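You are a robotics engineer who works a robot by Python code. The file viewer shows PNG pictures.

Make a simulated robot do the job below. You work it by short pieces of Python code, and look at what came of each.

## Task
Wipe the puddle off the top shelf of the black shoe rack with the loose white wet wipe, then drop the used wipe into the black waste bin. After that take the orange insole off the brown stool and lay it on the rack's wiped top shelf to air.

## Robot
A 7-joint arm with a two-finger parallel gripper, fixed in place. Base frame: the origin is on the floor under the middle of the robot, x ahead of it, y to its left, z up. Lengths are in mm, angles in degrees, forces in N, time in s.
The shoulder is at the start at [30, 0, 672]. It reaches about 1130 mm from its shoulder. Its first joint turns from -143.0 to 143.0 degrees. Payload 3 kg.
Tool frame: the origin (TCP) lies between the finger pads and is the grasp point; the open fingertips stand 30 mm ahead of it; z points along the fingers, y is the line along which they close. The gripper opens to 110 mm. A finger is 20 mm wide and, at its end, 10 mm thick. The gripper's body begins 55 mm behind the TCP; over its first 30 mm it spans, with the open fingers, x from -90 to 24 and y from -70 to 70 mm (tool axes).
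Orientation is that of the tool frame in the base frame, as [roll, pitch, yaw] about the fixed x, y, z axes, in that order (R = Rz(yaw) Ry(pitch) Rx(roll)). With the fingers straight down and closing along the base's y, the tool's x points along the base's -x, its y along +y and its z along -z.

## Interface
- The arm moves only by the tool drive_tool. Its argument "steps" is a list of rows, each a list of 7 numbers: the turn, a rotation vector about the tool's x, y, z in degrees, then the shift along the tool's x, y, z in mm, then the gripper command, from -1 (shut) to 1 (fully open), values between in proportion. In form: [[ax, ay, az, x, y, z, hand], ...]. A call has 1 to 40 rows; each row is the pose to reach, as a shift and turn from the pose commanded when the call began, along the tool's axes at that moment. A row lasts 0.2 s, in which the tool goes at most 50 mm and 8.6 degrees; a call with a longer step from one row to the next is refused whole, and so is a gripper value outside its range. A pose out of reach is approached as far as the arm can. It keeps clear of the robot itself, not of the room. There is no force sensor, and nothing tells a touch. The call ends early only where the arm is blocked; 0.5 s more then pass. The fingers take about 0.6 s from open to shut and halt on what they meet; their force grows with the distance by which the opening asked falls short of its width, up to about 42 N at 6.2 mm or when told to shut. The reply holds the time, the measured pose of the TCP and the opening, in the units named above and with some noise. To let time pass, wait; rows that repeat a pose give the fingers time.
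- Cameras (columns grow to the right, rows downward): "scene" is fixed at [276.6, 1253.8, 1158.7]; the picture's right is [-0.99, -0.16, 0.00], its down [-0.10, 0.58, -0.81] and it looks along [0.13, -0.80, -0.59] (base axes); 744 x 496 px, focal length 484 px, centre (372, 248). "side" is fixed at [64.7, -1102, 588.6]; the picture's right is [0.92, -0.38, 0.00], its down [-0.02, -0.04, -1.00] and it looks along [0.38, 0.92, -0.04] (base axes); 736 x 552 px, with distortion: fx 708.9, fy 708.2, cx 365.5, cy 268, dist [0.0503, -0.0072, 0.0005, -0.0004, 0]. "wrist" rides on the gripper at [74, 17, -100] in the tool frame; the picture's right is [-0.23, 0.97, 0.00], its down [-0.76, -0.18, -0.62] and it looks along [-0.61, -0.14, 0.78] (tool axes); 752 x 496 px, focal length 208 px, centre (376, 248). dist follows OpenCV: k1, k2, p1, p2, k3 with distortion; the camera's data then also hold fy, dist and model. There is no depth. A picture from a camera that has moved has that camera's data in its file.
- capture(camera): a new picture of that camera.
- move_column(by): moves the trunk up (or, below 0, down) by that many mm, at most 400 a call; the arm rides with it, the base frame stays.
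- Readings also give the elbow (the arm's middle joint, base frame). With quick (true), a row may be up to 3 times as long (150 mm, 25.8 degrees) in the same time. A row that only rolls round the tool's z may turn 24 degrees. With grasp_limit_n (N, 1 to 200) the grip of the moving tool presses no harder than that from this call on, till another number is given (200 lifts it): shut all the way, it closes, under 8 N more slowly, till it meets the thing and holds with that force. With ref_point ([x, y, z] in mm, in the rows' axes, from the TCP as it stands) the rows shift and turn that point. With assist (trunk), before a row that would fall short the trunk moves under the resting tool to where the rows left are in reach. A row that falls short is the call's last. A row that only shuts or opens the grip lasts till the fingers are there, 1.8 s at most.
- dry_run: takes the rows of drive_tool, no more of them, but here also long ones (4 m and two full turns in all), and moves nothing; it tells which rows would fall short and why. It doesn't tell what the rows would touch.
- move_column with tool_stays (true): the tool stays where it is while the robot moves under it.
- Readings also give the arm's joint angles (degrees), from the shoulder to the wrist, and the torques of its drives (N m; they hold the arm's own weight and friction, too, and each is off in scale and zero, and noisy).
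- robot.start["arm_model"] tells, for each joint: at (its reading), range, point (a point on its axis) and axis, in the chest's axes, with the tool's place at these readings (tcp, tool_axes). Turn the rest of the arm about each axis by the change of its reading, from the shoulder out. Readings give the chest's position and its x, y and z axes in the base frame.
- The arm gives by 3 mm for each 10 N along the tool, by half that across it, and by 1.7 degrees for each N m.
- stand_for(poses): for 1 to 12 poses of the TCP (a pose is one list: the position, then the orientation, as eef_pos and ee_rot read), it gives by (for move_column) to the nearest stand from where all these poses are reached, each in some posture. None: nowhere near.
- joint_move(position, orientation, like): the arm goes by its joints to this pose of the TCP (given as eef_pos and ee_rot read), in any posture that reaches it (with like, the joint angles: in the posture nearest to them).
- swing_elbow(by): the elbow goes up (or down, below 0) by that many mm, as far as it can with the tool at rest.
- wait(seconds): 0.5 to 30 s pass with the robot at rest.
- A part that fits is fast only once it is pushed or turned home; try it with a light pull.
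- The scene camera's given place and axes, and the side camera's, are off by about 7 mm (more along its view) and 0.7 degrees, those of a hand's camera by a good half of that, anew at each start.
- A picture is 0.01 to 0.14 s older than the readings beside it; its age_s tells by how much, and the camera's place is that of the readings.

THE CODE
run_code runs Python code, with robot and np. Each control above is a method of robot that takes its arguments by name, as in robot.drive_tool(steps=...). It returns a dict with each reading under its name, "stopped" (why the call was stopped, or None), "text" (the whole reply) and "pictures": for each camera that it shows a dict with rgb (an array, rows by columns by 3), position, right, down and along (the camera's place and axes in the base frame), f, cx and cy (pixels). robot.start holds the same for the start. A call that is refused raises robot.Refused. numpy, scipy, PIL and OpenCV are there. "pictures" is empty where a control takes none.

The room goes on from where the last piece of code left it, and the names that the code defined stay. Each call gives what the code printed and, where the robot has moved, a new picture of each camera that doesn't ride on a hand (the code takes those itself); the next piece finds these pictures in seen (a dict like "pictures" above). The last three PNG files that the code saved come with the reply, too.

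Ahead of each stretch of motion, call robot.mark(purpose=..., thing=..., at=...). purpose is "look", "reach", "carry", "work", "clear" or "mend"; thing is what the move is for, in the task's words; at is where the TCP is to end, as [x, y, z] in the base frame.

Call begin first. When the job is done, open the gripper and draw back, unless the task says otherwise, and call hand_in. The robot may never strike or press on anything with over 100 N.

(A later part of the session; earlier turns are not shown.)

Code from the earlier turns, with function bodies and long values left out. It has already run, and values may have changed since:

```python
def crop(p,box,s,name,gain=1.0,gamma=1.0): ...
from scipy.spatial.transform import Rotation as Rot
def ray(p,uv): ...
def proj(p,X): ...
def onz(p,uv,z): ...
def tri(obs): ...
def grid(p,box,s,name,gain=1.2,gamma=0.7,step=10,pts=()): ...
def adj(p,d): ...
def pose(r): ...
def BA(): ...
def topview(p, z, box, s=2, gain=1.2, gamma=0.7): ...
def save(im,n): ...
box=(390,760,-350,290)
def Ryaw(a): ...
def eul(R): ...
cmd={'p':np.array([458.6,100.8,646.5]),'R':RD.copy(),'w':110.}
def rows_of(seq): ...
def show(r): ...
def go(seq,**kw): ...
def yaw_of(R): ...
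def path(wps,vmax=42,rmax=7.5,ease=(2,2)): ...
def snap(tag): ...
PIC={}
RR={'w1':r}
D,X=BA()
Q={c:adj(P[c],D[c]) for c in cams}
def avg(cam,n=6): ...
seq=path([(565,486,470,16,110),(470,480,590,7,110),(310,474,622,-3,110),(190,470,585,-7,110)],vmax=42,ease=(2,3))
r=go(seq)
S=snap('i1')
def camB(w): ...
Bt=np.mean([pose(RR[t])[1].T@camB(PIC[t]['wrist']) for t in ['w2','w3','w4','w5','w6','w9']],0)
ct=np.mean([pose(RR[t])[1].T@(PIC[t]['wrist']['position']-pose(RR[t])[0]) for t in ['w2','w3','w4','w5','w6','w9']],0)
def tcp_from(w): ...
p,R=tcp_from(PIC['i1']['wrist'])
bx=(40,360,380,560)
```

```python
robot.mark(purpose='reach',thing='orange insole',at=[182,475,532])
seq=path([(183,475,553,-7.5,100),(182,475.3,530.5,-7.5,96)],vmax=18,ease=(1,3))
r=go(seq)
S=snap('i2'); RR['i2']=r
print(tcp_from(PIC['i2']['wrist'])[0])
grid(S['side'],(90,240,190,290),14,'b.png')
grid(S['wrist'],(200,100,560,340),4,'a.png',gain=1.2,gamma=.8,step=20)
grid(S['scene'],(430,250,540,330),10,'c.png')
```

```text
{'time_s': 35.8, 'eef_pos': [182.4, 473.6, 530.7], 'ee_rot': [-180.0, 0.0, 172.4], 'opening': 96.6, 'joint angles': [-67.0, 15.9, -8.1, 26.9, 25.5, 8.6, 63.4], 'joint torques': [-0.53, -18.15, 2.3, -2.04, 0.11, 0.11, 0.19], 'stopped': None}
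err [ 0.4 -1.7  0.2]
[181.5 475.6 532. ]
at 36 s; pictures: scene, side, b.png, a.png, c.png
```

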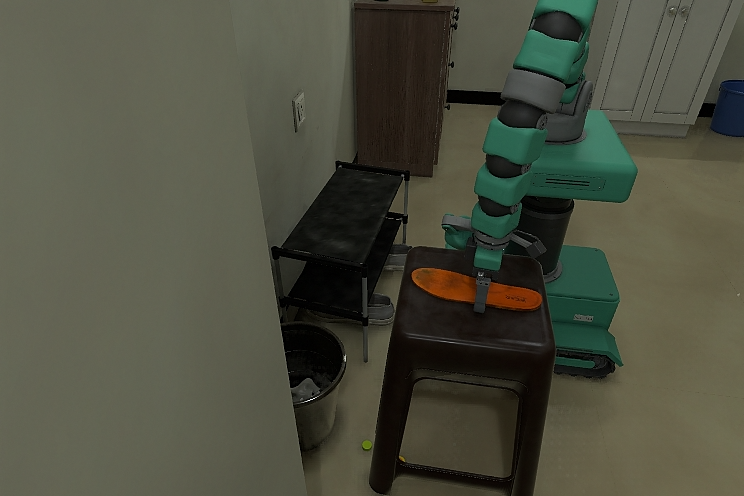

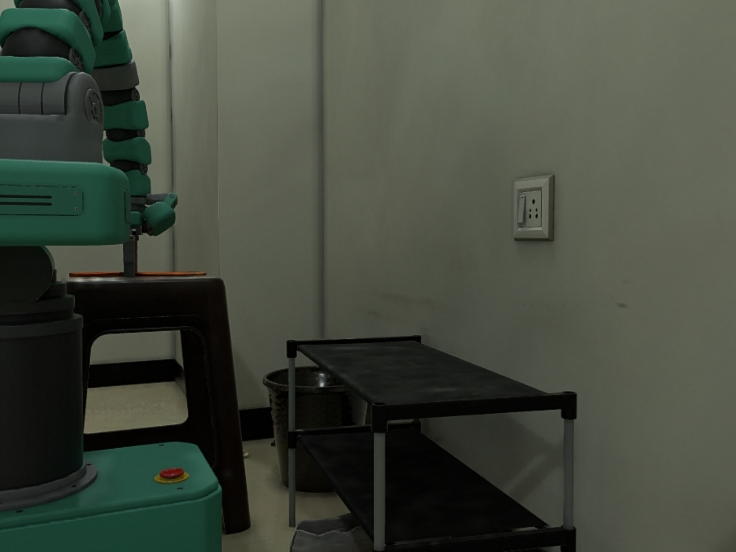

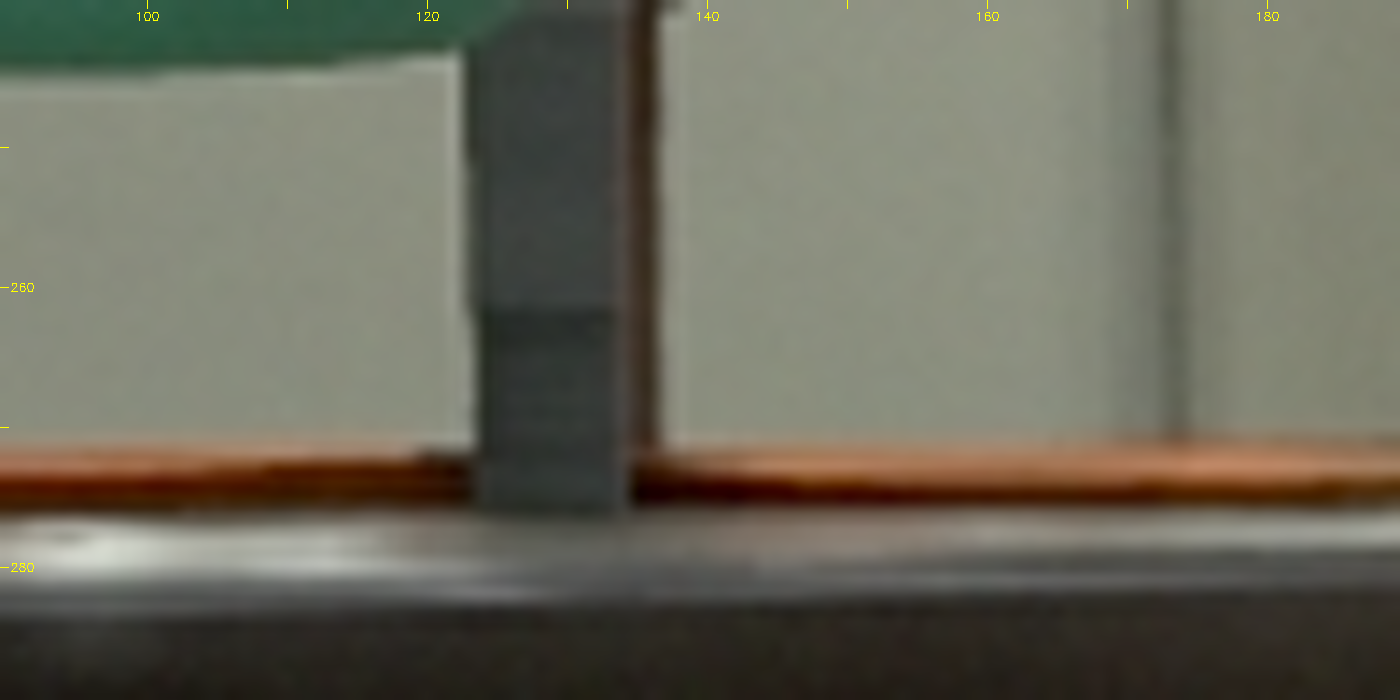

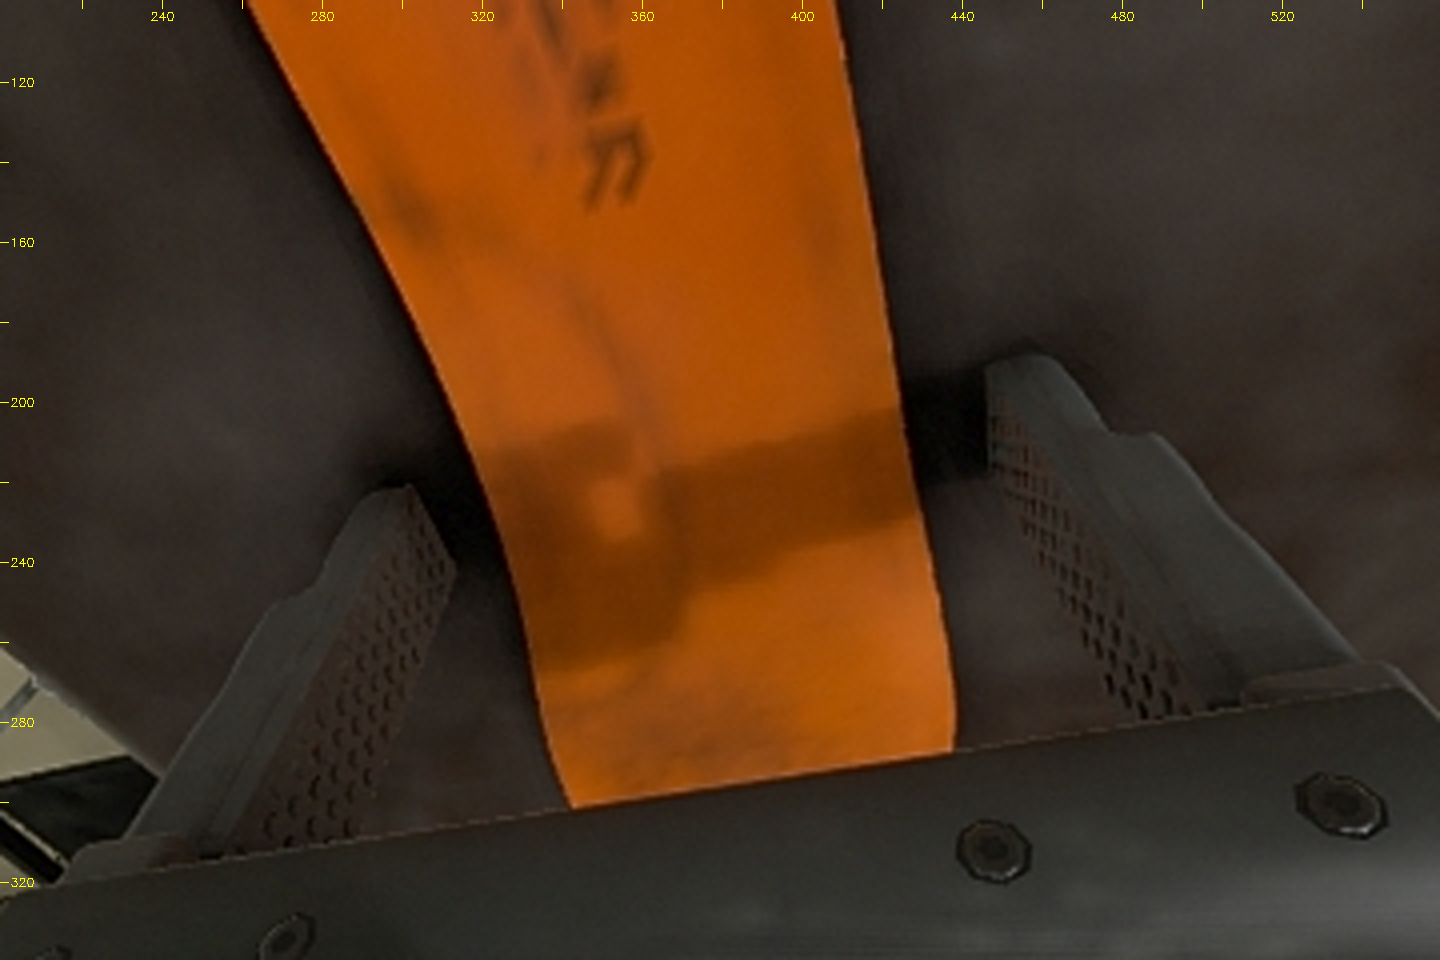

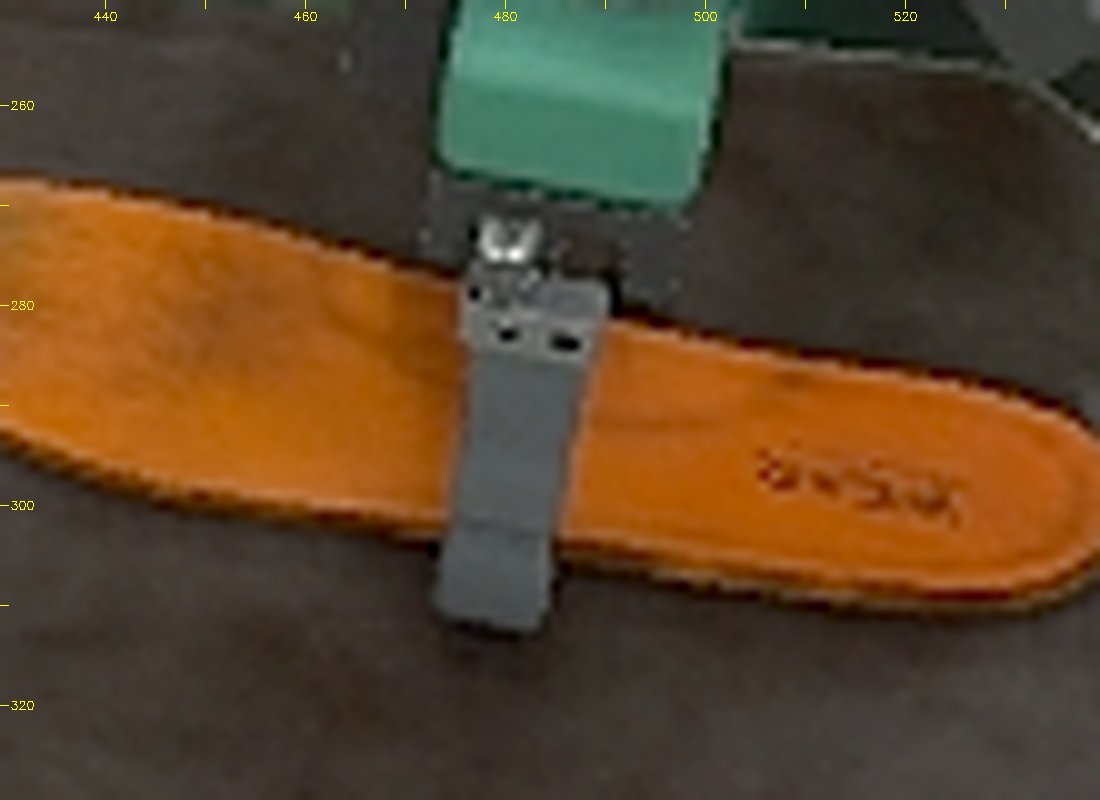

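```python
r=go([(cmd['p'],cmd['R'],0)],grasp_limit_n=12)
S=snap('i3'); RR['i3']=r
print(tcp_from(PIC['i3']['wrist'])[0])
grid(S['side'],(60,240,220,290),9,'b.png')
grid(S['wrist'],(200,100,560,340),4,'a.png',gain=1.2,gamma=.8,step=20)
```

```text
{'time_s': 38.9, 'eef_pos': [182.1, 473.4, 531.0], 'ee_rot': [-180.0, -0.1, 172.4], 'opening': 62.0, 'joint angles': [-67.0, 15.9, -8.0, 26.9, 25.6, 8.6, 63.2], 'joint torques': [0.08, -17.38, 1.97, -1.65, 0.15, -0.11, 0.3], 'stopped': None}
err [ 0.1 -1.9  0.5]
[180.3 474.6 531.4]
at 39 s; pictures: scene, side, b.png, a.png
```

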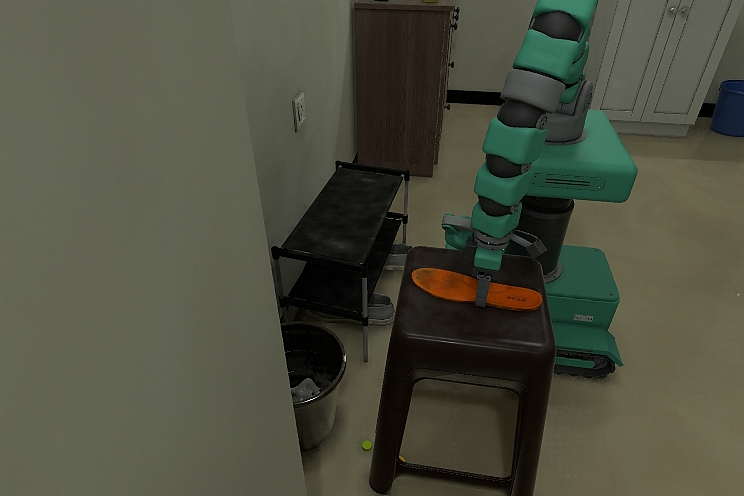

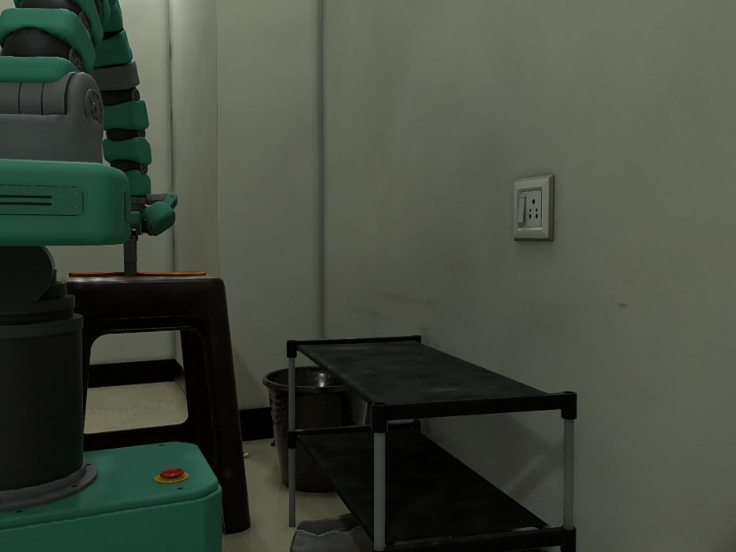

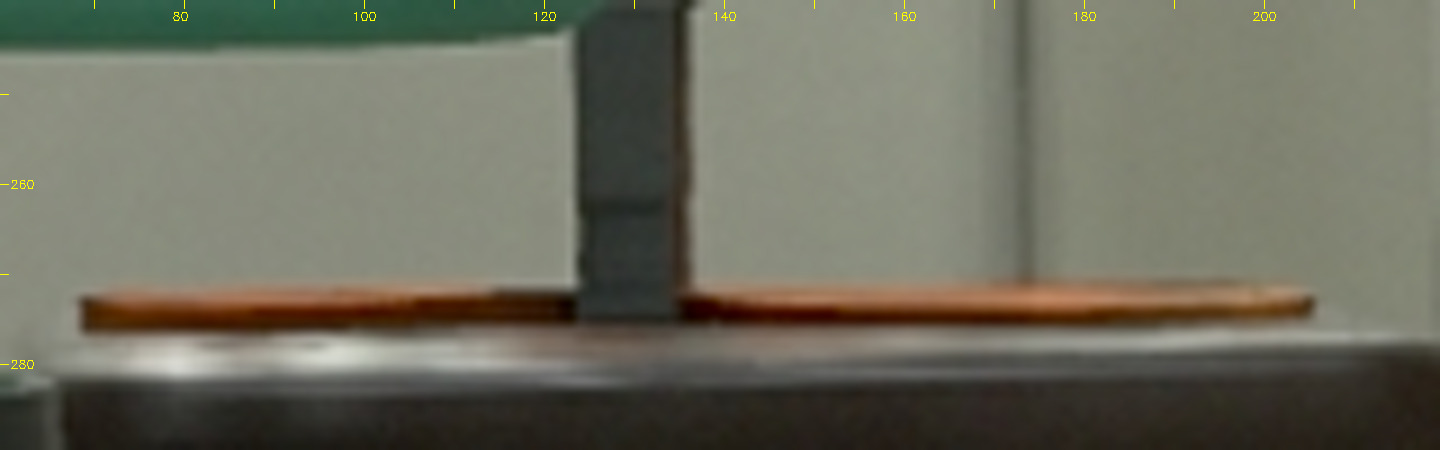

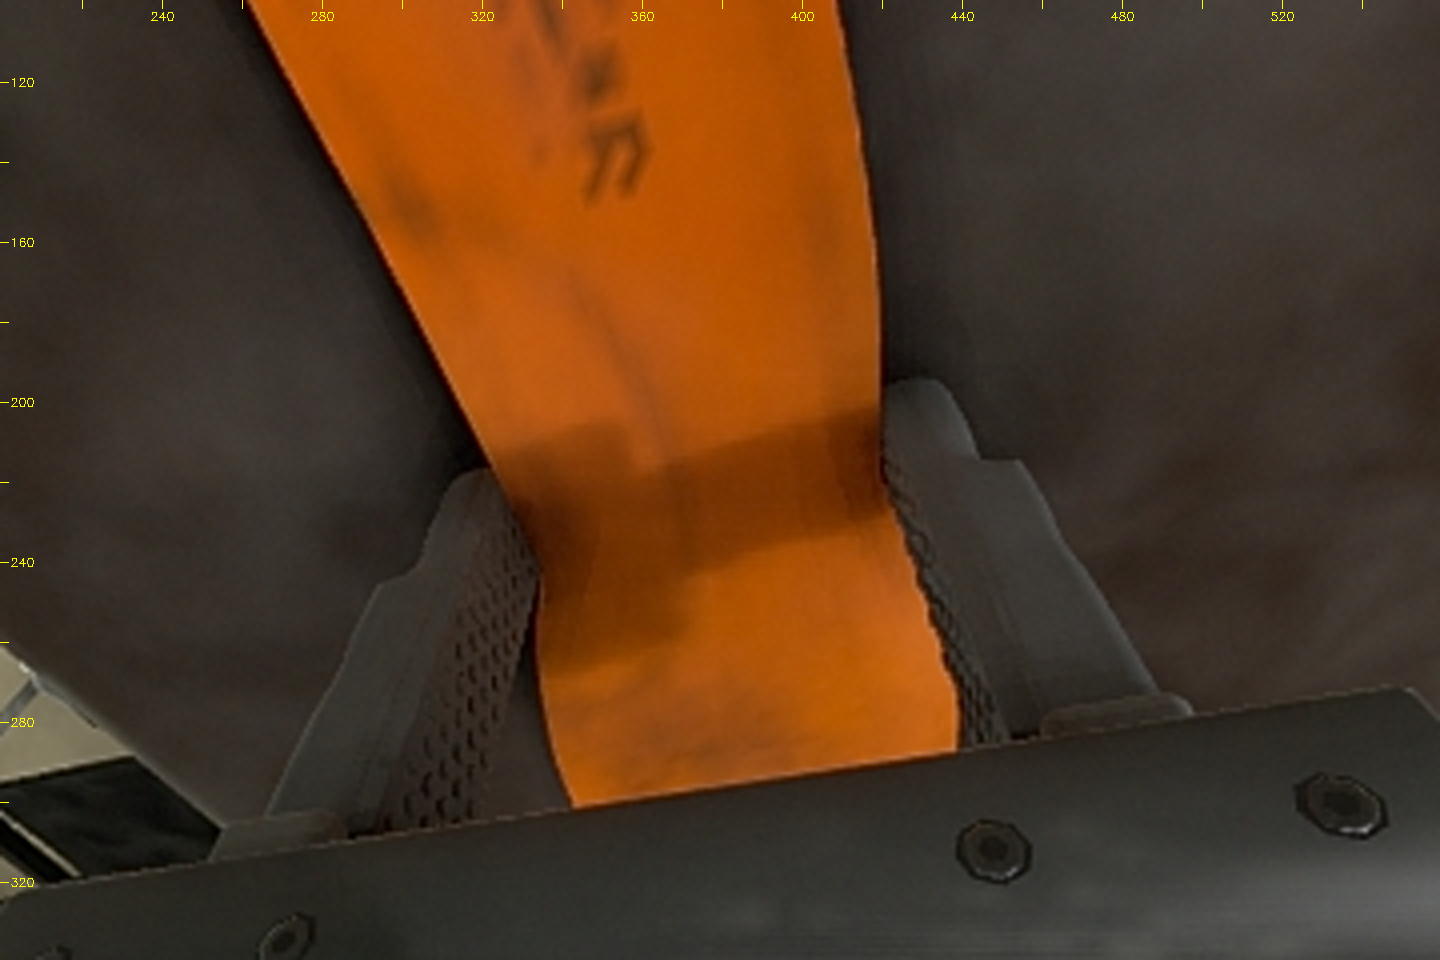

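```python
robot.mark(purpose='carry',thing='orange insole, to the top shelf',at=[572,-15,399])
cmd['w']=62.5
seq=[(cmd['p'],cmd['R'],62.5)]+path([(183,474,555,-7.5,62.5),(192,466,590,-9,62.5)],vmax=16,ease=(3,1))
r=go(seq)
S=snap('i4'); RR['i4']=r
grid(S['side'],(50,200,230,290),8,'b.png')
grid(S['wrist'],(0,0,752,400),2,'a.png',gain=1.2,gamma=.8,step=20)
grid(S['scene'],(395,180,565,375),6,'c.png')
```

```text
{'time_s': 40.7, 'eef_pos': [192.1, 465.7, 591.9], 'ee_rot': [180.0, 0.0, 171.1], 'opening': 63.3, 'joint angles': [-65.3, 13.2, -8.8, 27.2, 25.5, 10.9, 63.8], 'joint torques': [0.03, -18.04, 2.28, -2.73, 0.12, -0.11, 0.3], 'stopped': None}
err [ 0.1 -0.3  1.9]
at 41 s; pictures: scene, side, b.png, a.png, c.png
```

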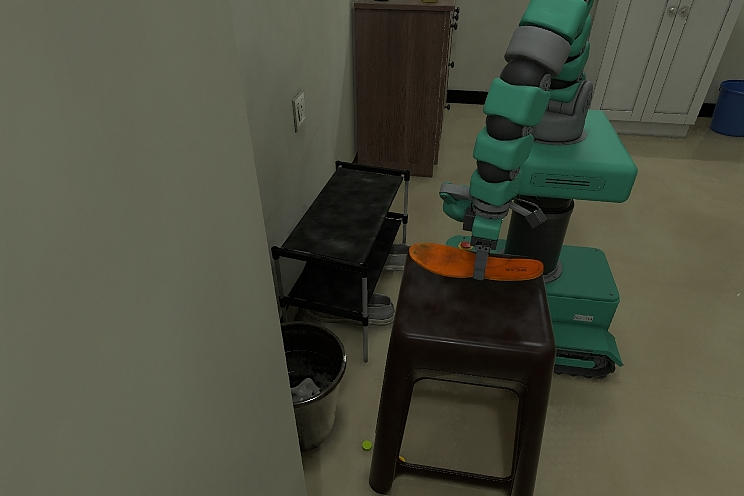

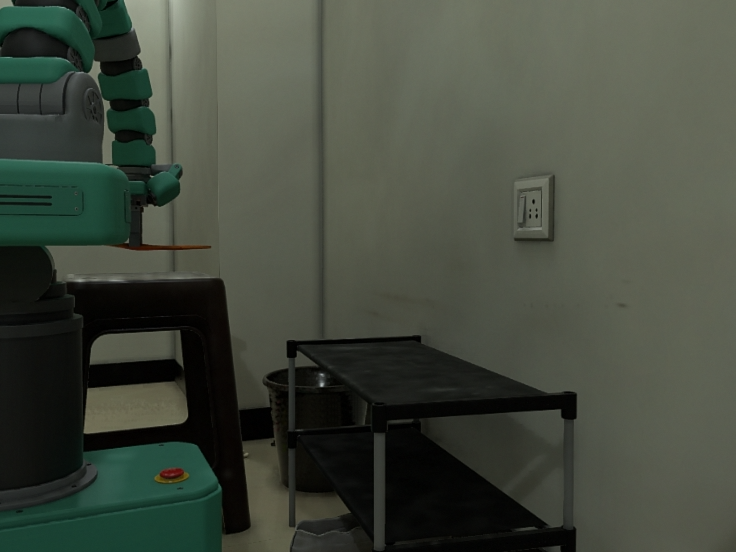

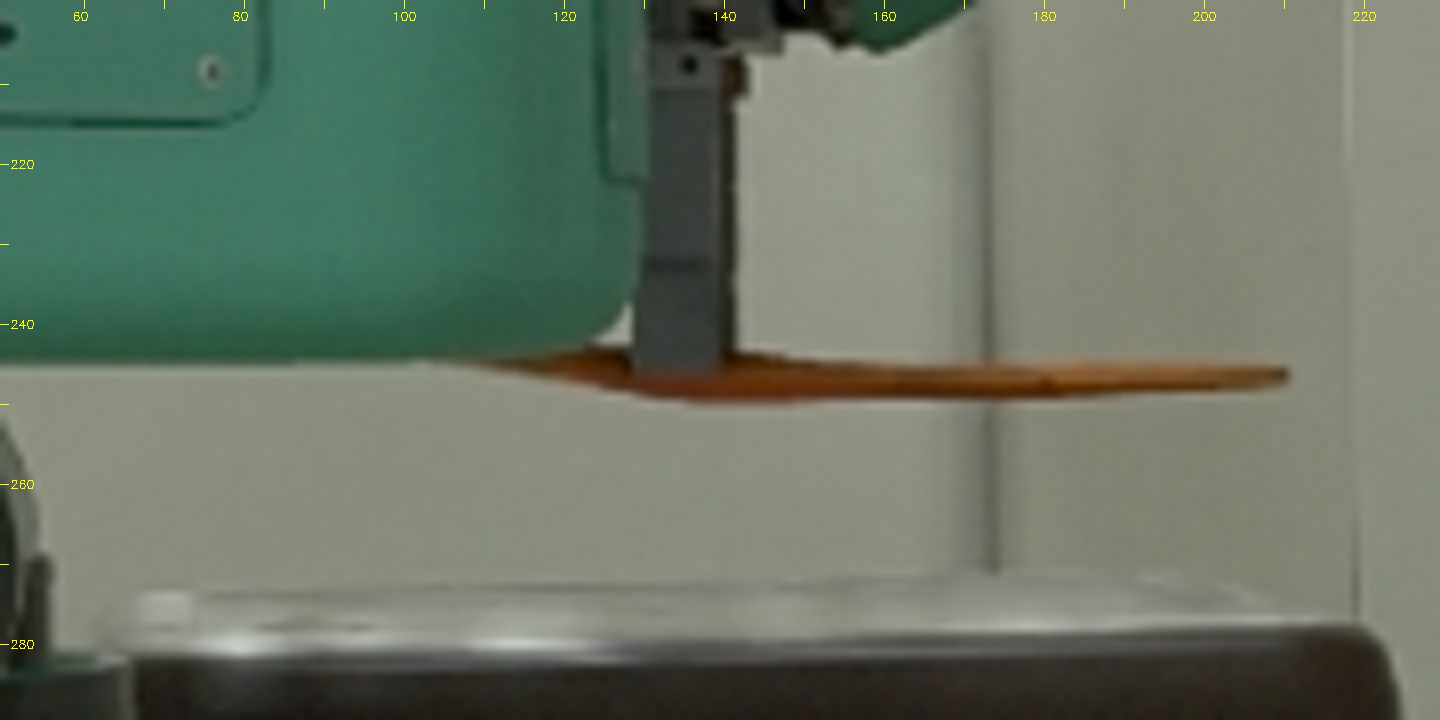

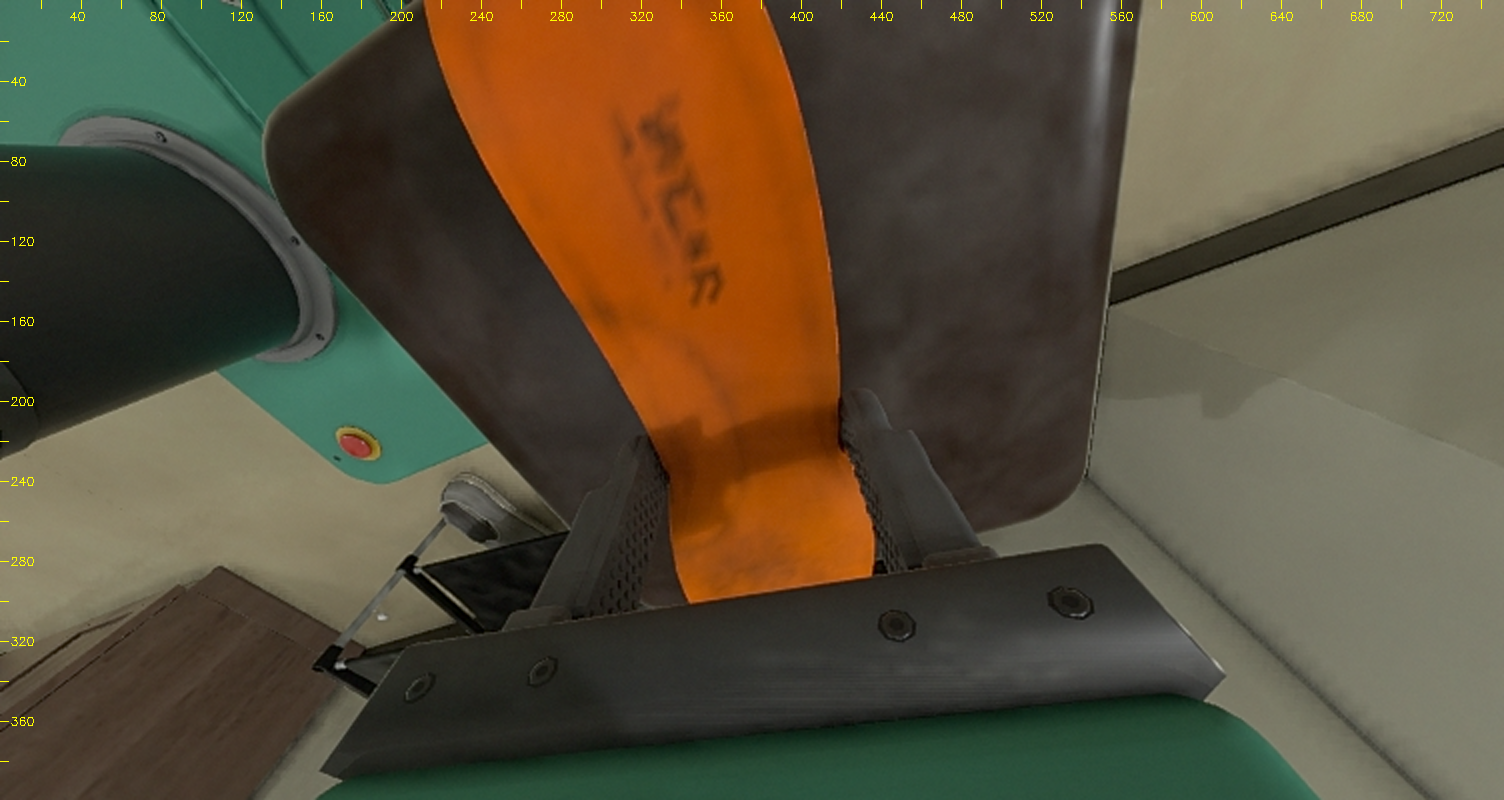

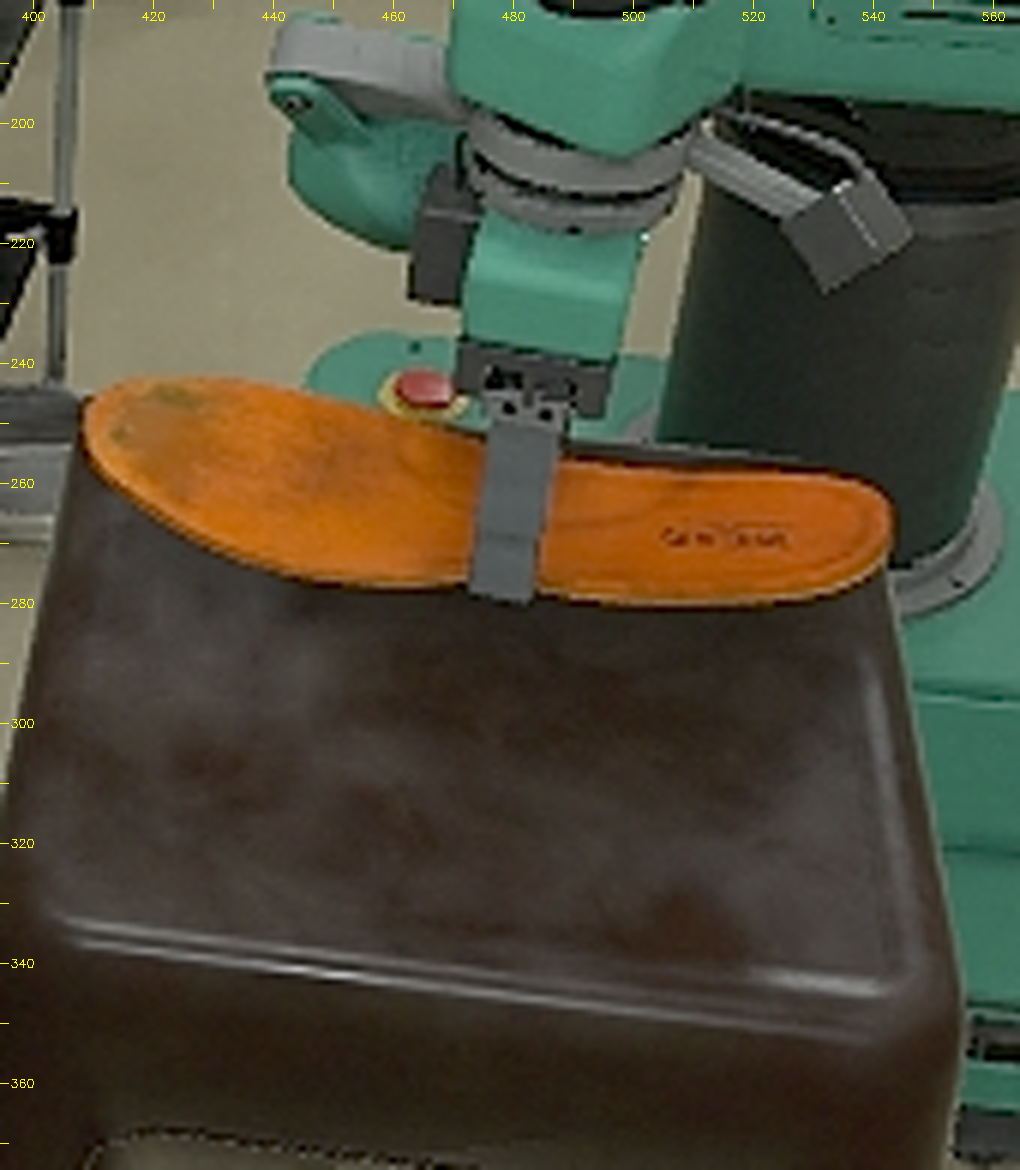

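```python
seq=path([(335,385,594,-35,62.5),(485,205,545,-68,62.5),(562,25,470,-92,62.5),(572,-17,425,-95.4,62.5)],vmax=34,rmax=6,ease=(4,2))
seq+= [(np.array([572,-18,z]),Ryaw(-95.4),62.5) for z in (415,407,402.5,400.5)]
print(len(seq),robot.dry_run(steps=rows_of(seq))['text'])
robot.mark(purpose='carry',thing='orange insole, to the top shelf',at=[572,-18,402])
r=go(seq)
S=snap('i5'); RR['i5']=r
print(tcp_from(PIC['i5']['wrist'])[0])
grid(S['side'],(280,290,530,410),6,'b.png')
grid(S['wrist'],(0,0,752,400),2,'a.png',gain=1.2,gamma=.8,step=20)
grid(S['scene'],(260,130,420,290),6,'c.png')
```

```text
27 every row is in reach
{'time_s': 46.5, 'eef_pos': [570.9, -18.6, 401.5], 'ee_rot': [179.8, -0.1, 84.7], 'opening': 62.9, 'joint angles': [10.0, 22.9, -8.6, 22.5, 17.7, 7.0, 84.9], 'joint torques': [-0.15, -13.65, 1.87, 0.97, 0.15, 0.74, 0.24], 'stopped': None}
err [-1.1 -0.6  1. ]
[572.5 -16.8 402.9]
at 46 s; pictures: scene, side, b.png, a.png, c.png
```

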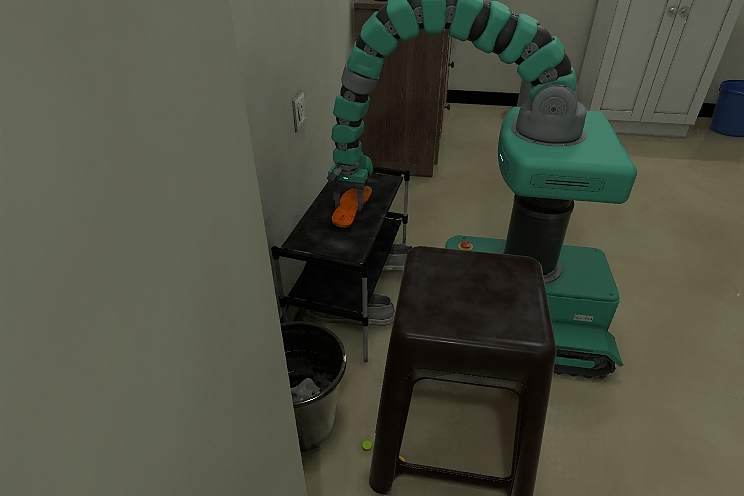

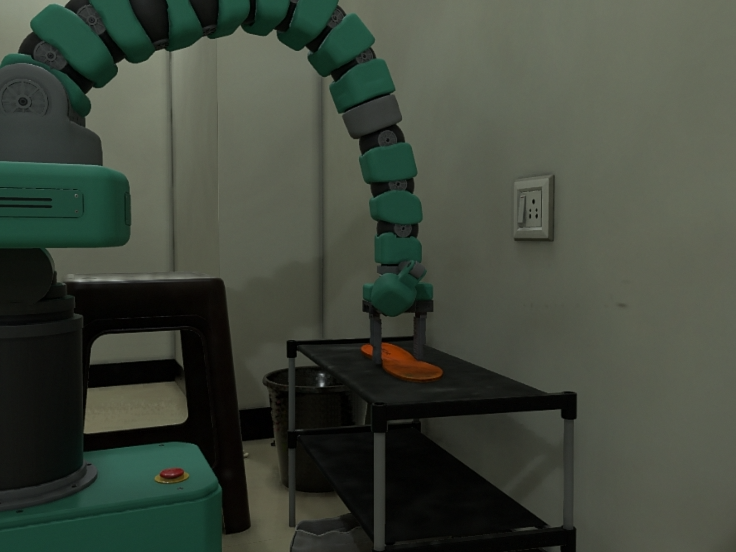

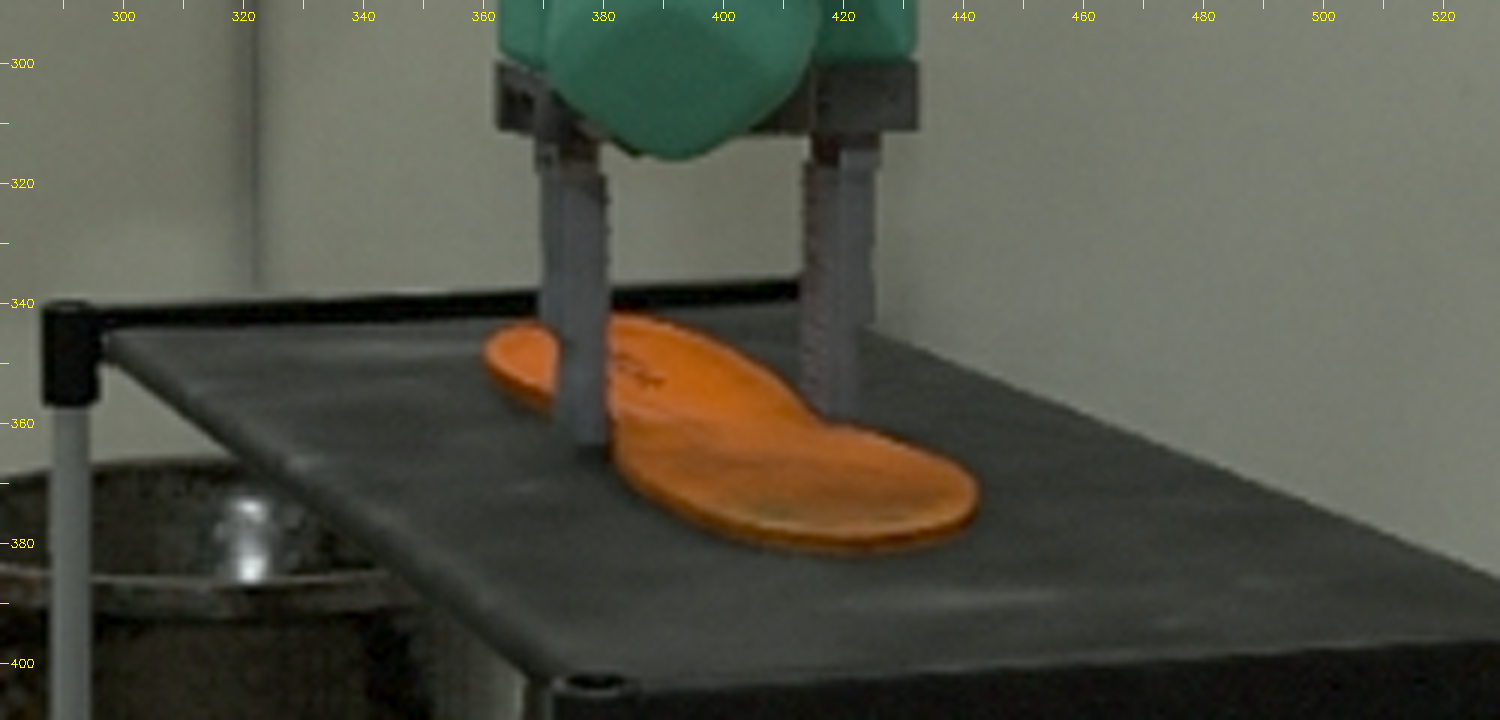

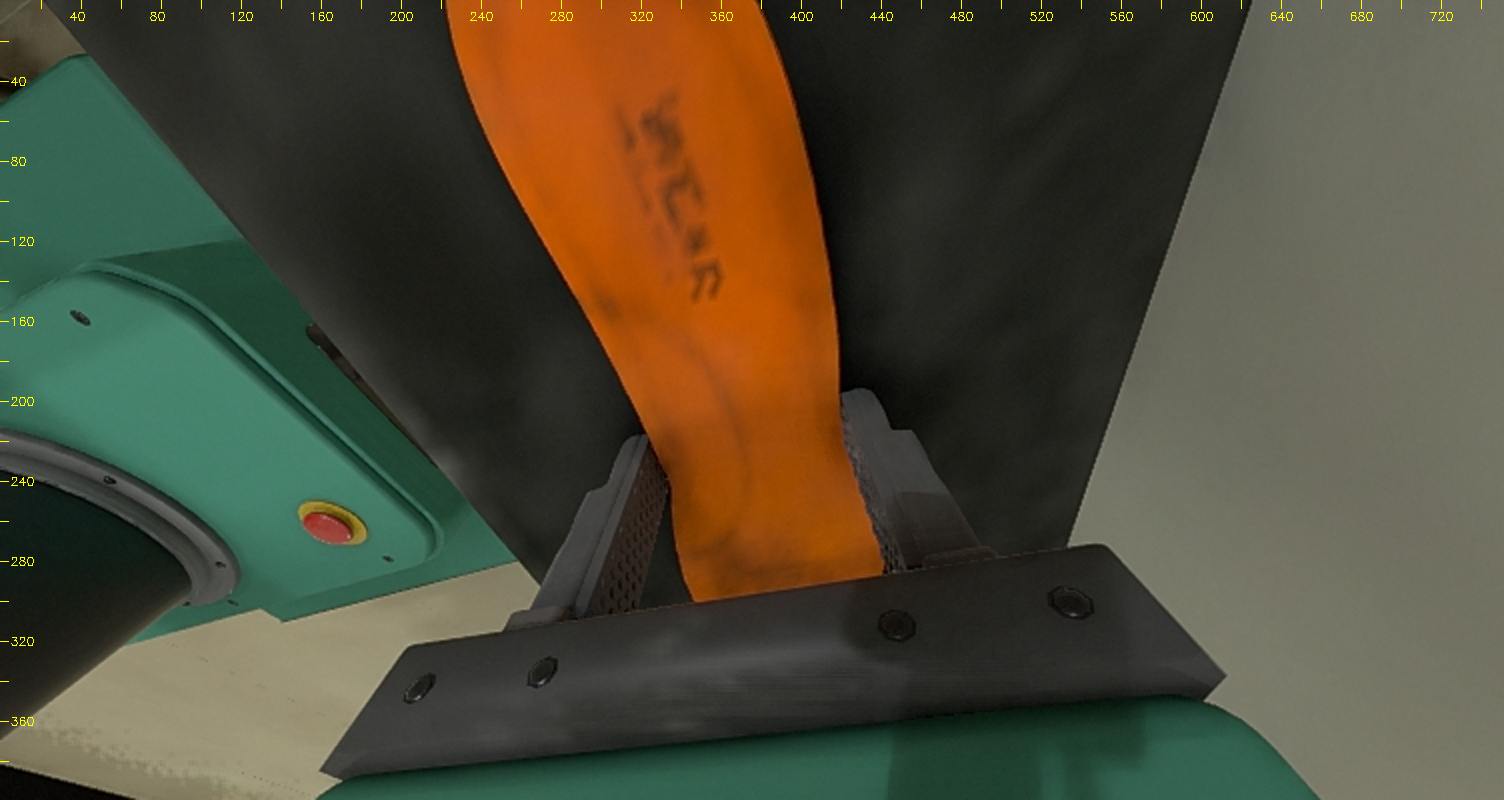

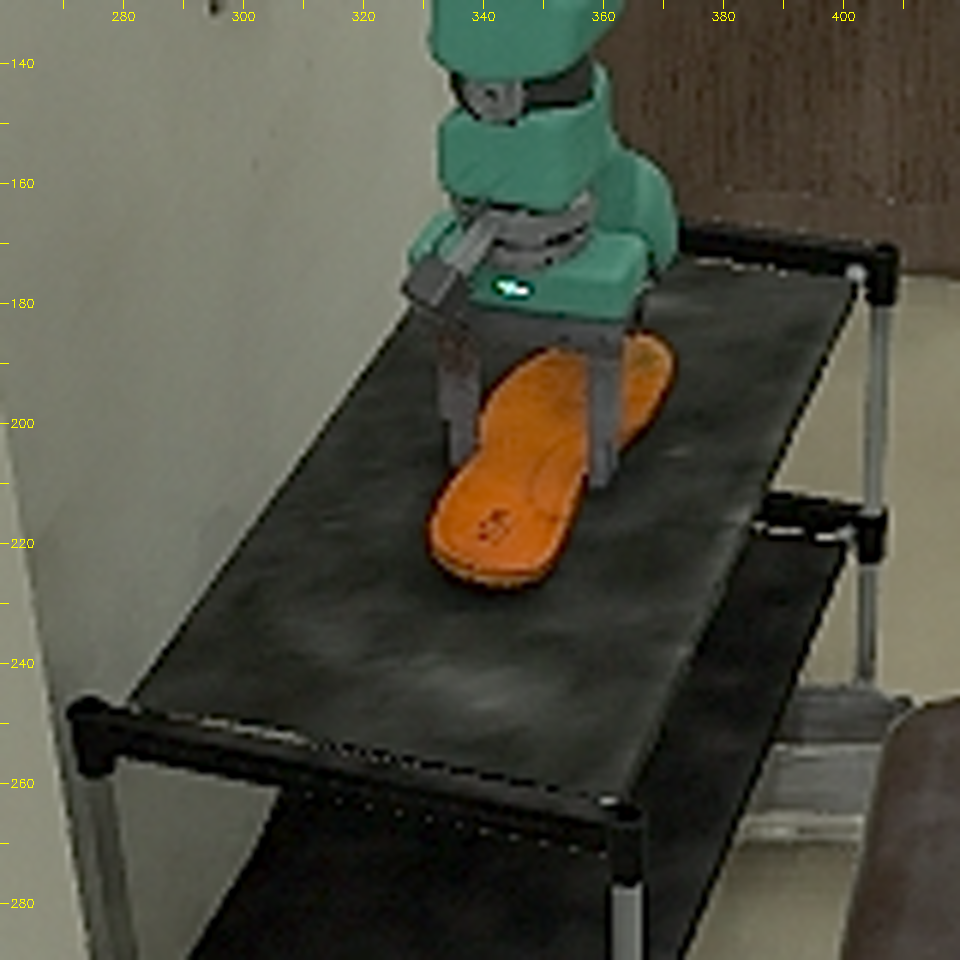

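```python
robot.mark(purpose='clear',thing='orange insole',at=[535,-10,570])
p0=cmd['p'].copy()
seq=[(p0,cmd['R'],100)]
cmd['w']=100
seq+=path([(572,-18,450,-95.4,110),(535,-10,570,-95.4,110)],vmax=38,ease=(3,2))
r=go(seq)
S=snap('i6'); RR['i6']=r
grid(S['side'],(250,290,590,430),4,'b.png')
grid(S['scene'],(260,130,440,460),3,'a.png')
save(np.vstack([topview(S['scene'],368,box,gain=1.6),topview(S['wrist'],368,box,gain=1.6)]),'c.png')
for k in 'ABCD': print(k,proj(S['scene'],X[k]),proj(S['side'],X[k]))
```

```text
{'time_s': 48.9, 'eef_pos': [534.8, -11.1, 571.3], 'ee_rot': [-180.0, 0.0, 84.6], 'opening': 109.8, 'joint angles': [5.8, 14.3, -6.8, 26.6, 19.4, 10.4, 82.2], 'joint torques': [0.06, -18.05, 1.93, -1.89, 0.09, -0.35, 0.28], 'stopped': None}
err [-0.2 -1.1  1.3]
A [406.8 171.2] [378.4 403.2]
B [337.1 161.3] [568.5 392.3]
C [364.2 265.3] [291.1 340.3]
D [274.2 247.7] [415.9 335.6]
at 49 s; pictures: scene, side, b.png, a.png, c.png
```

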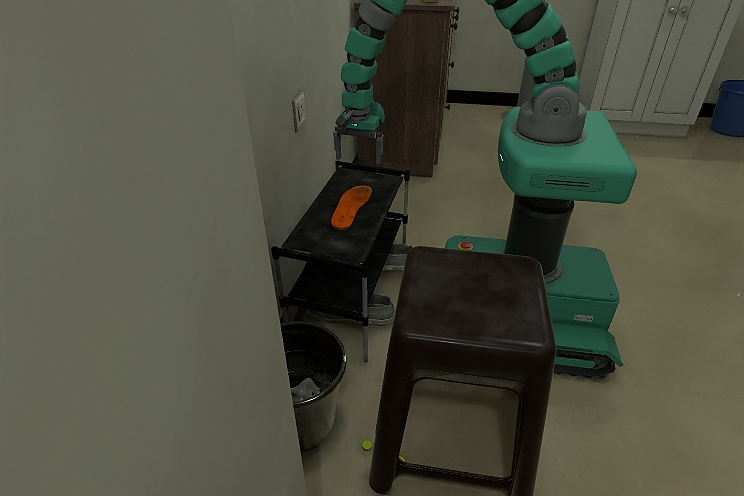

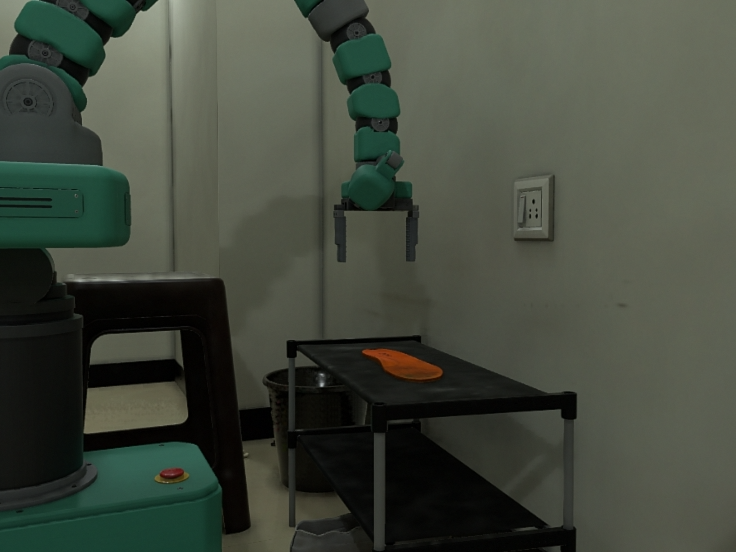

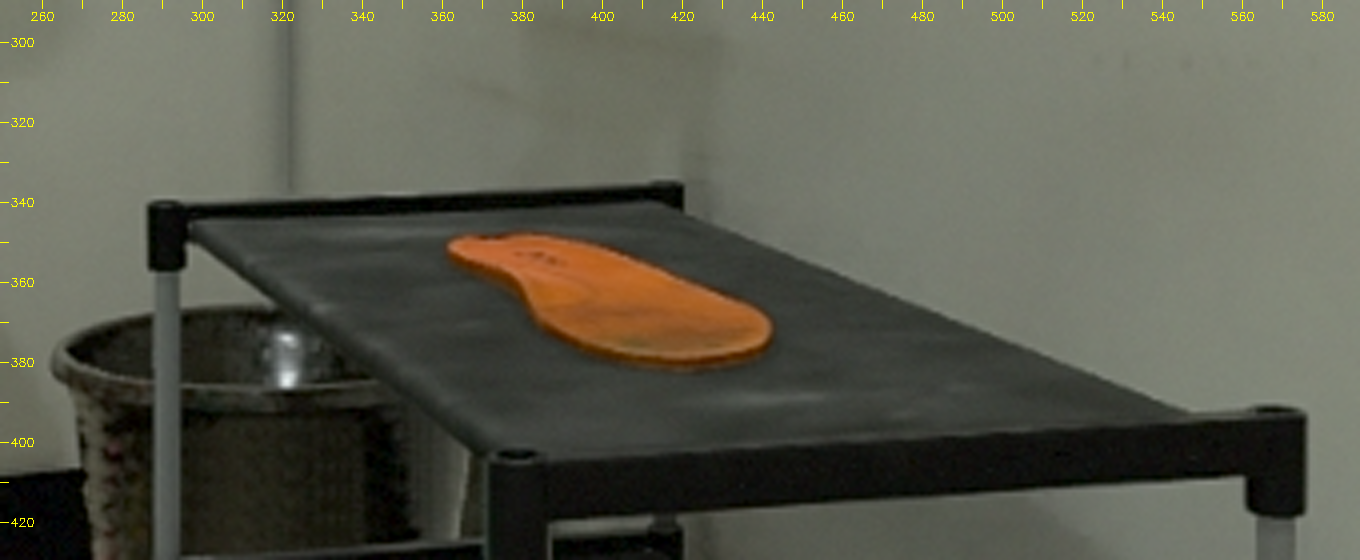

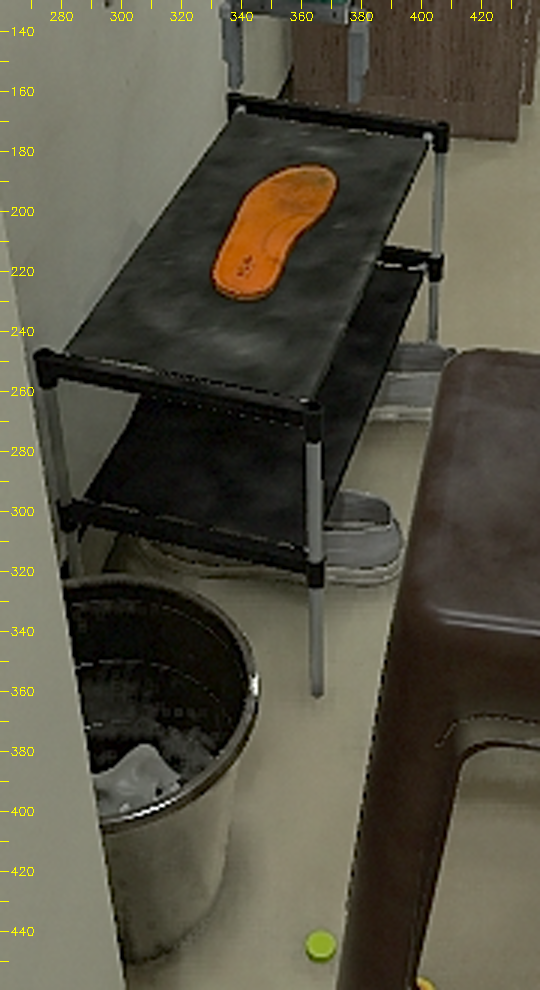

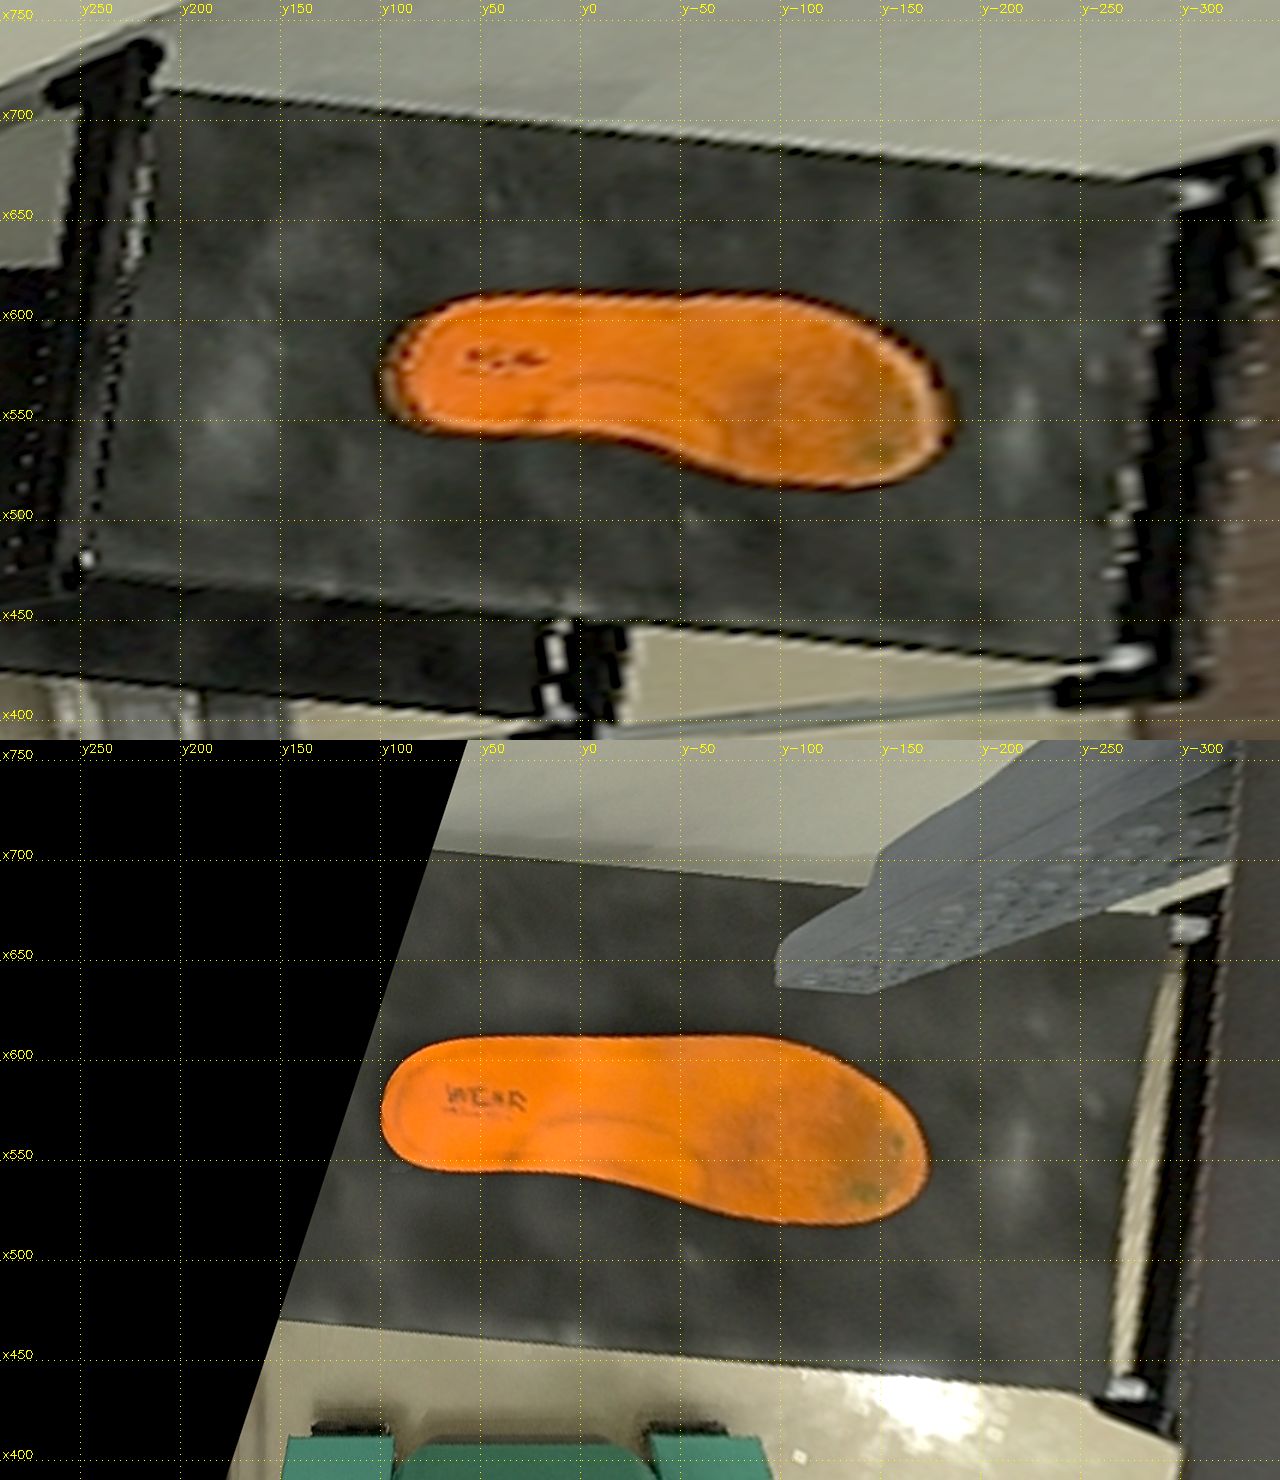

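Request:
hand_in()

```text
Handed in.
```

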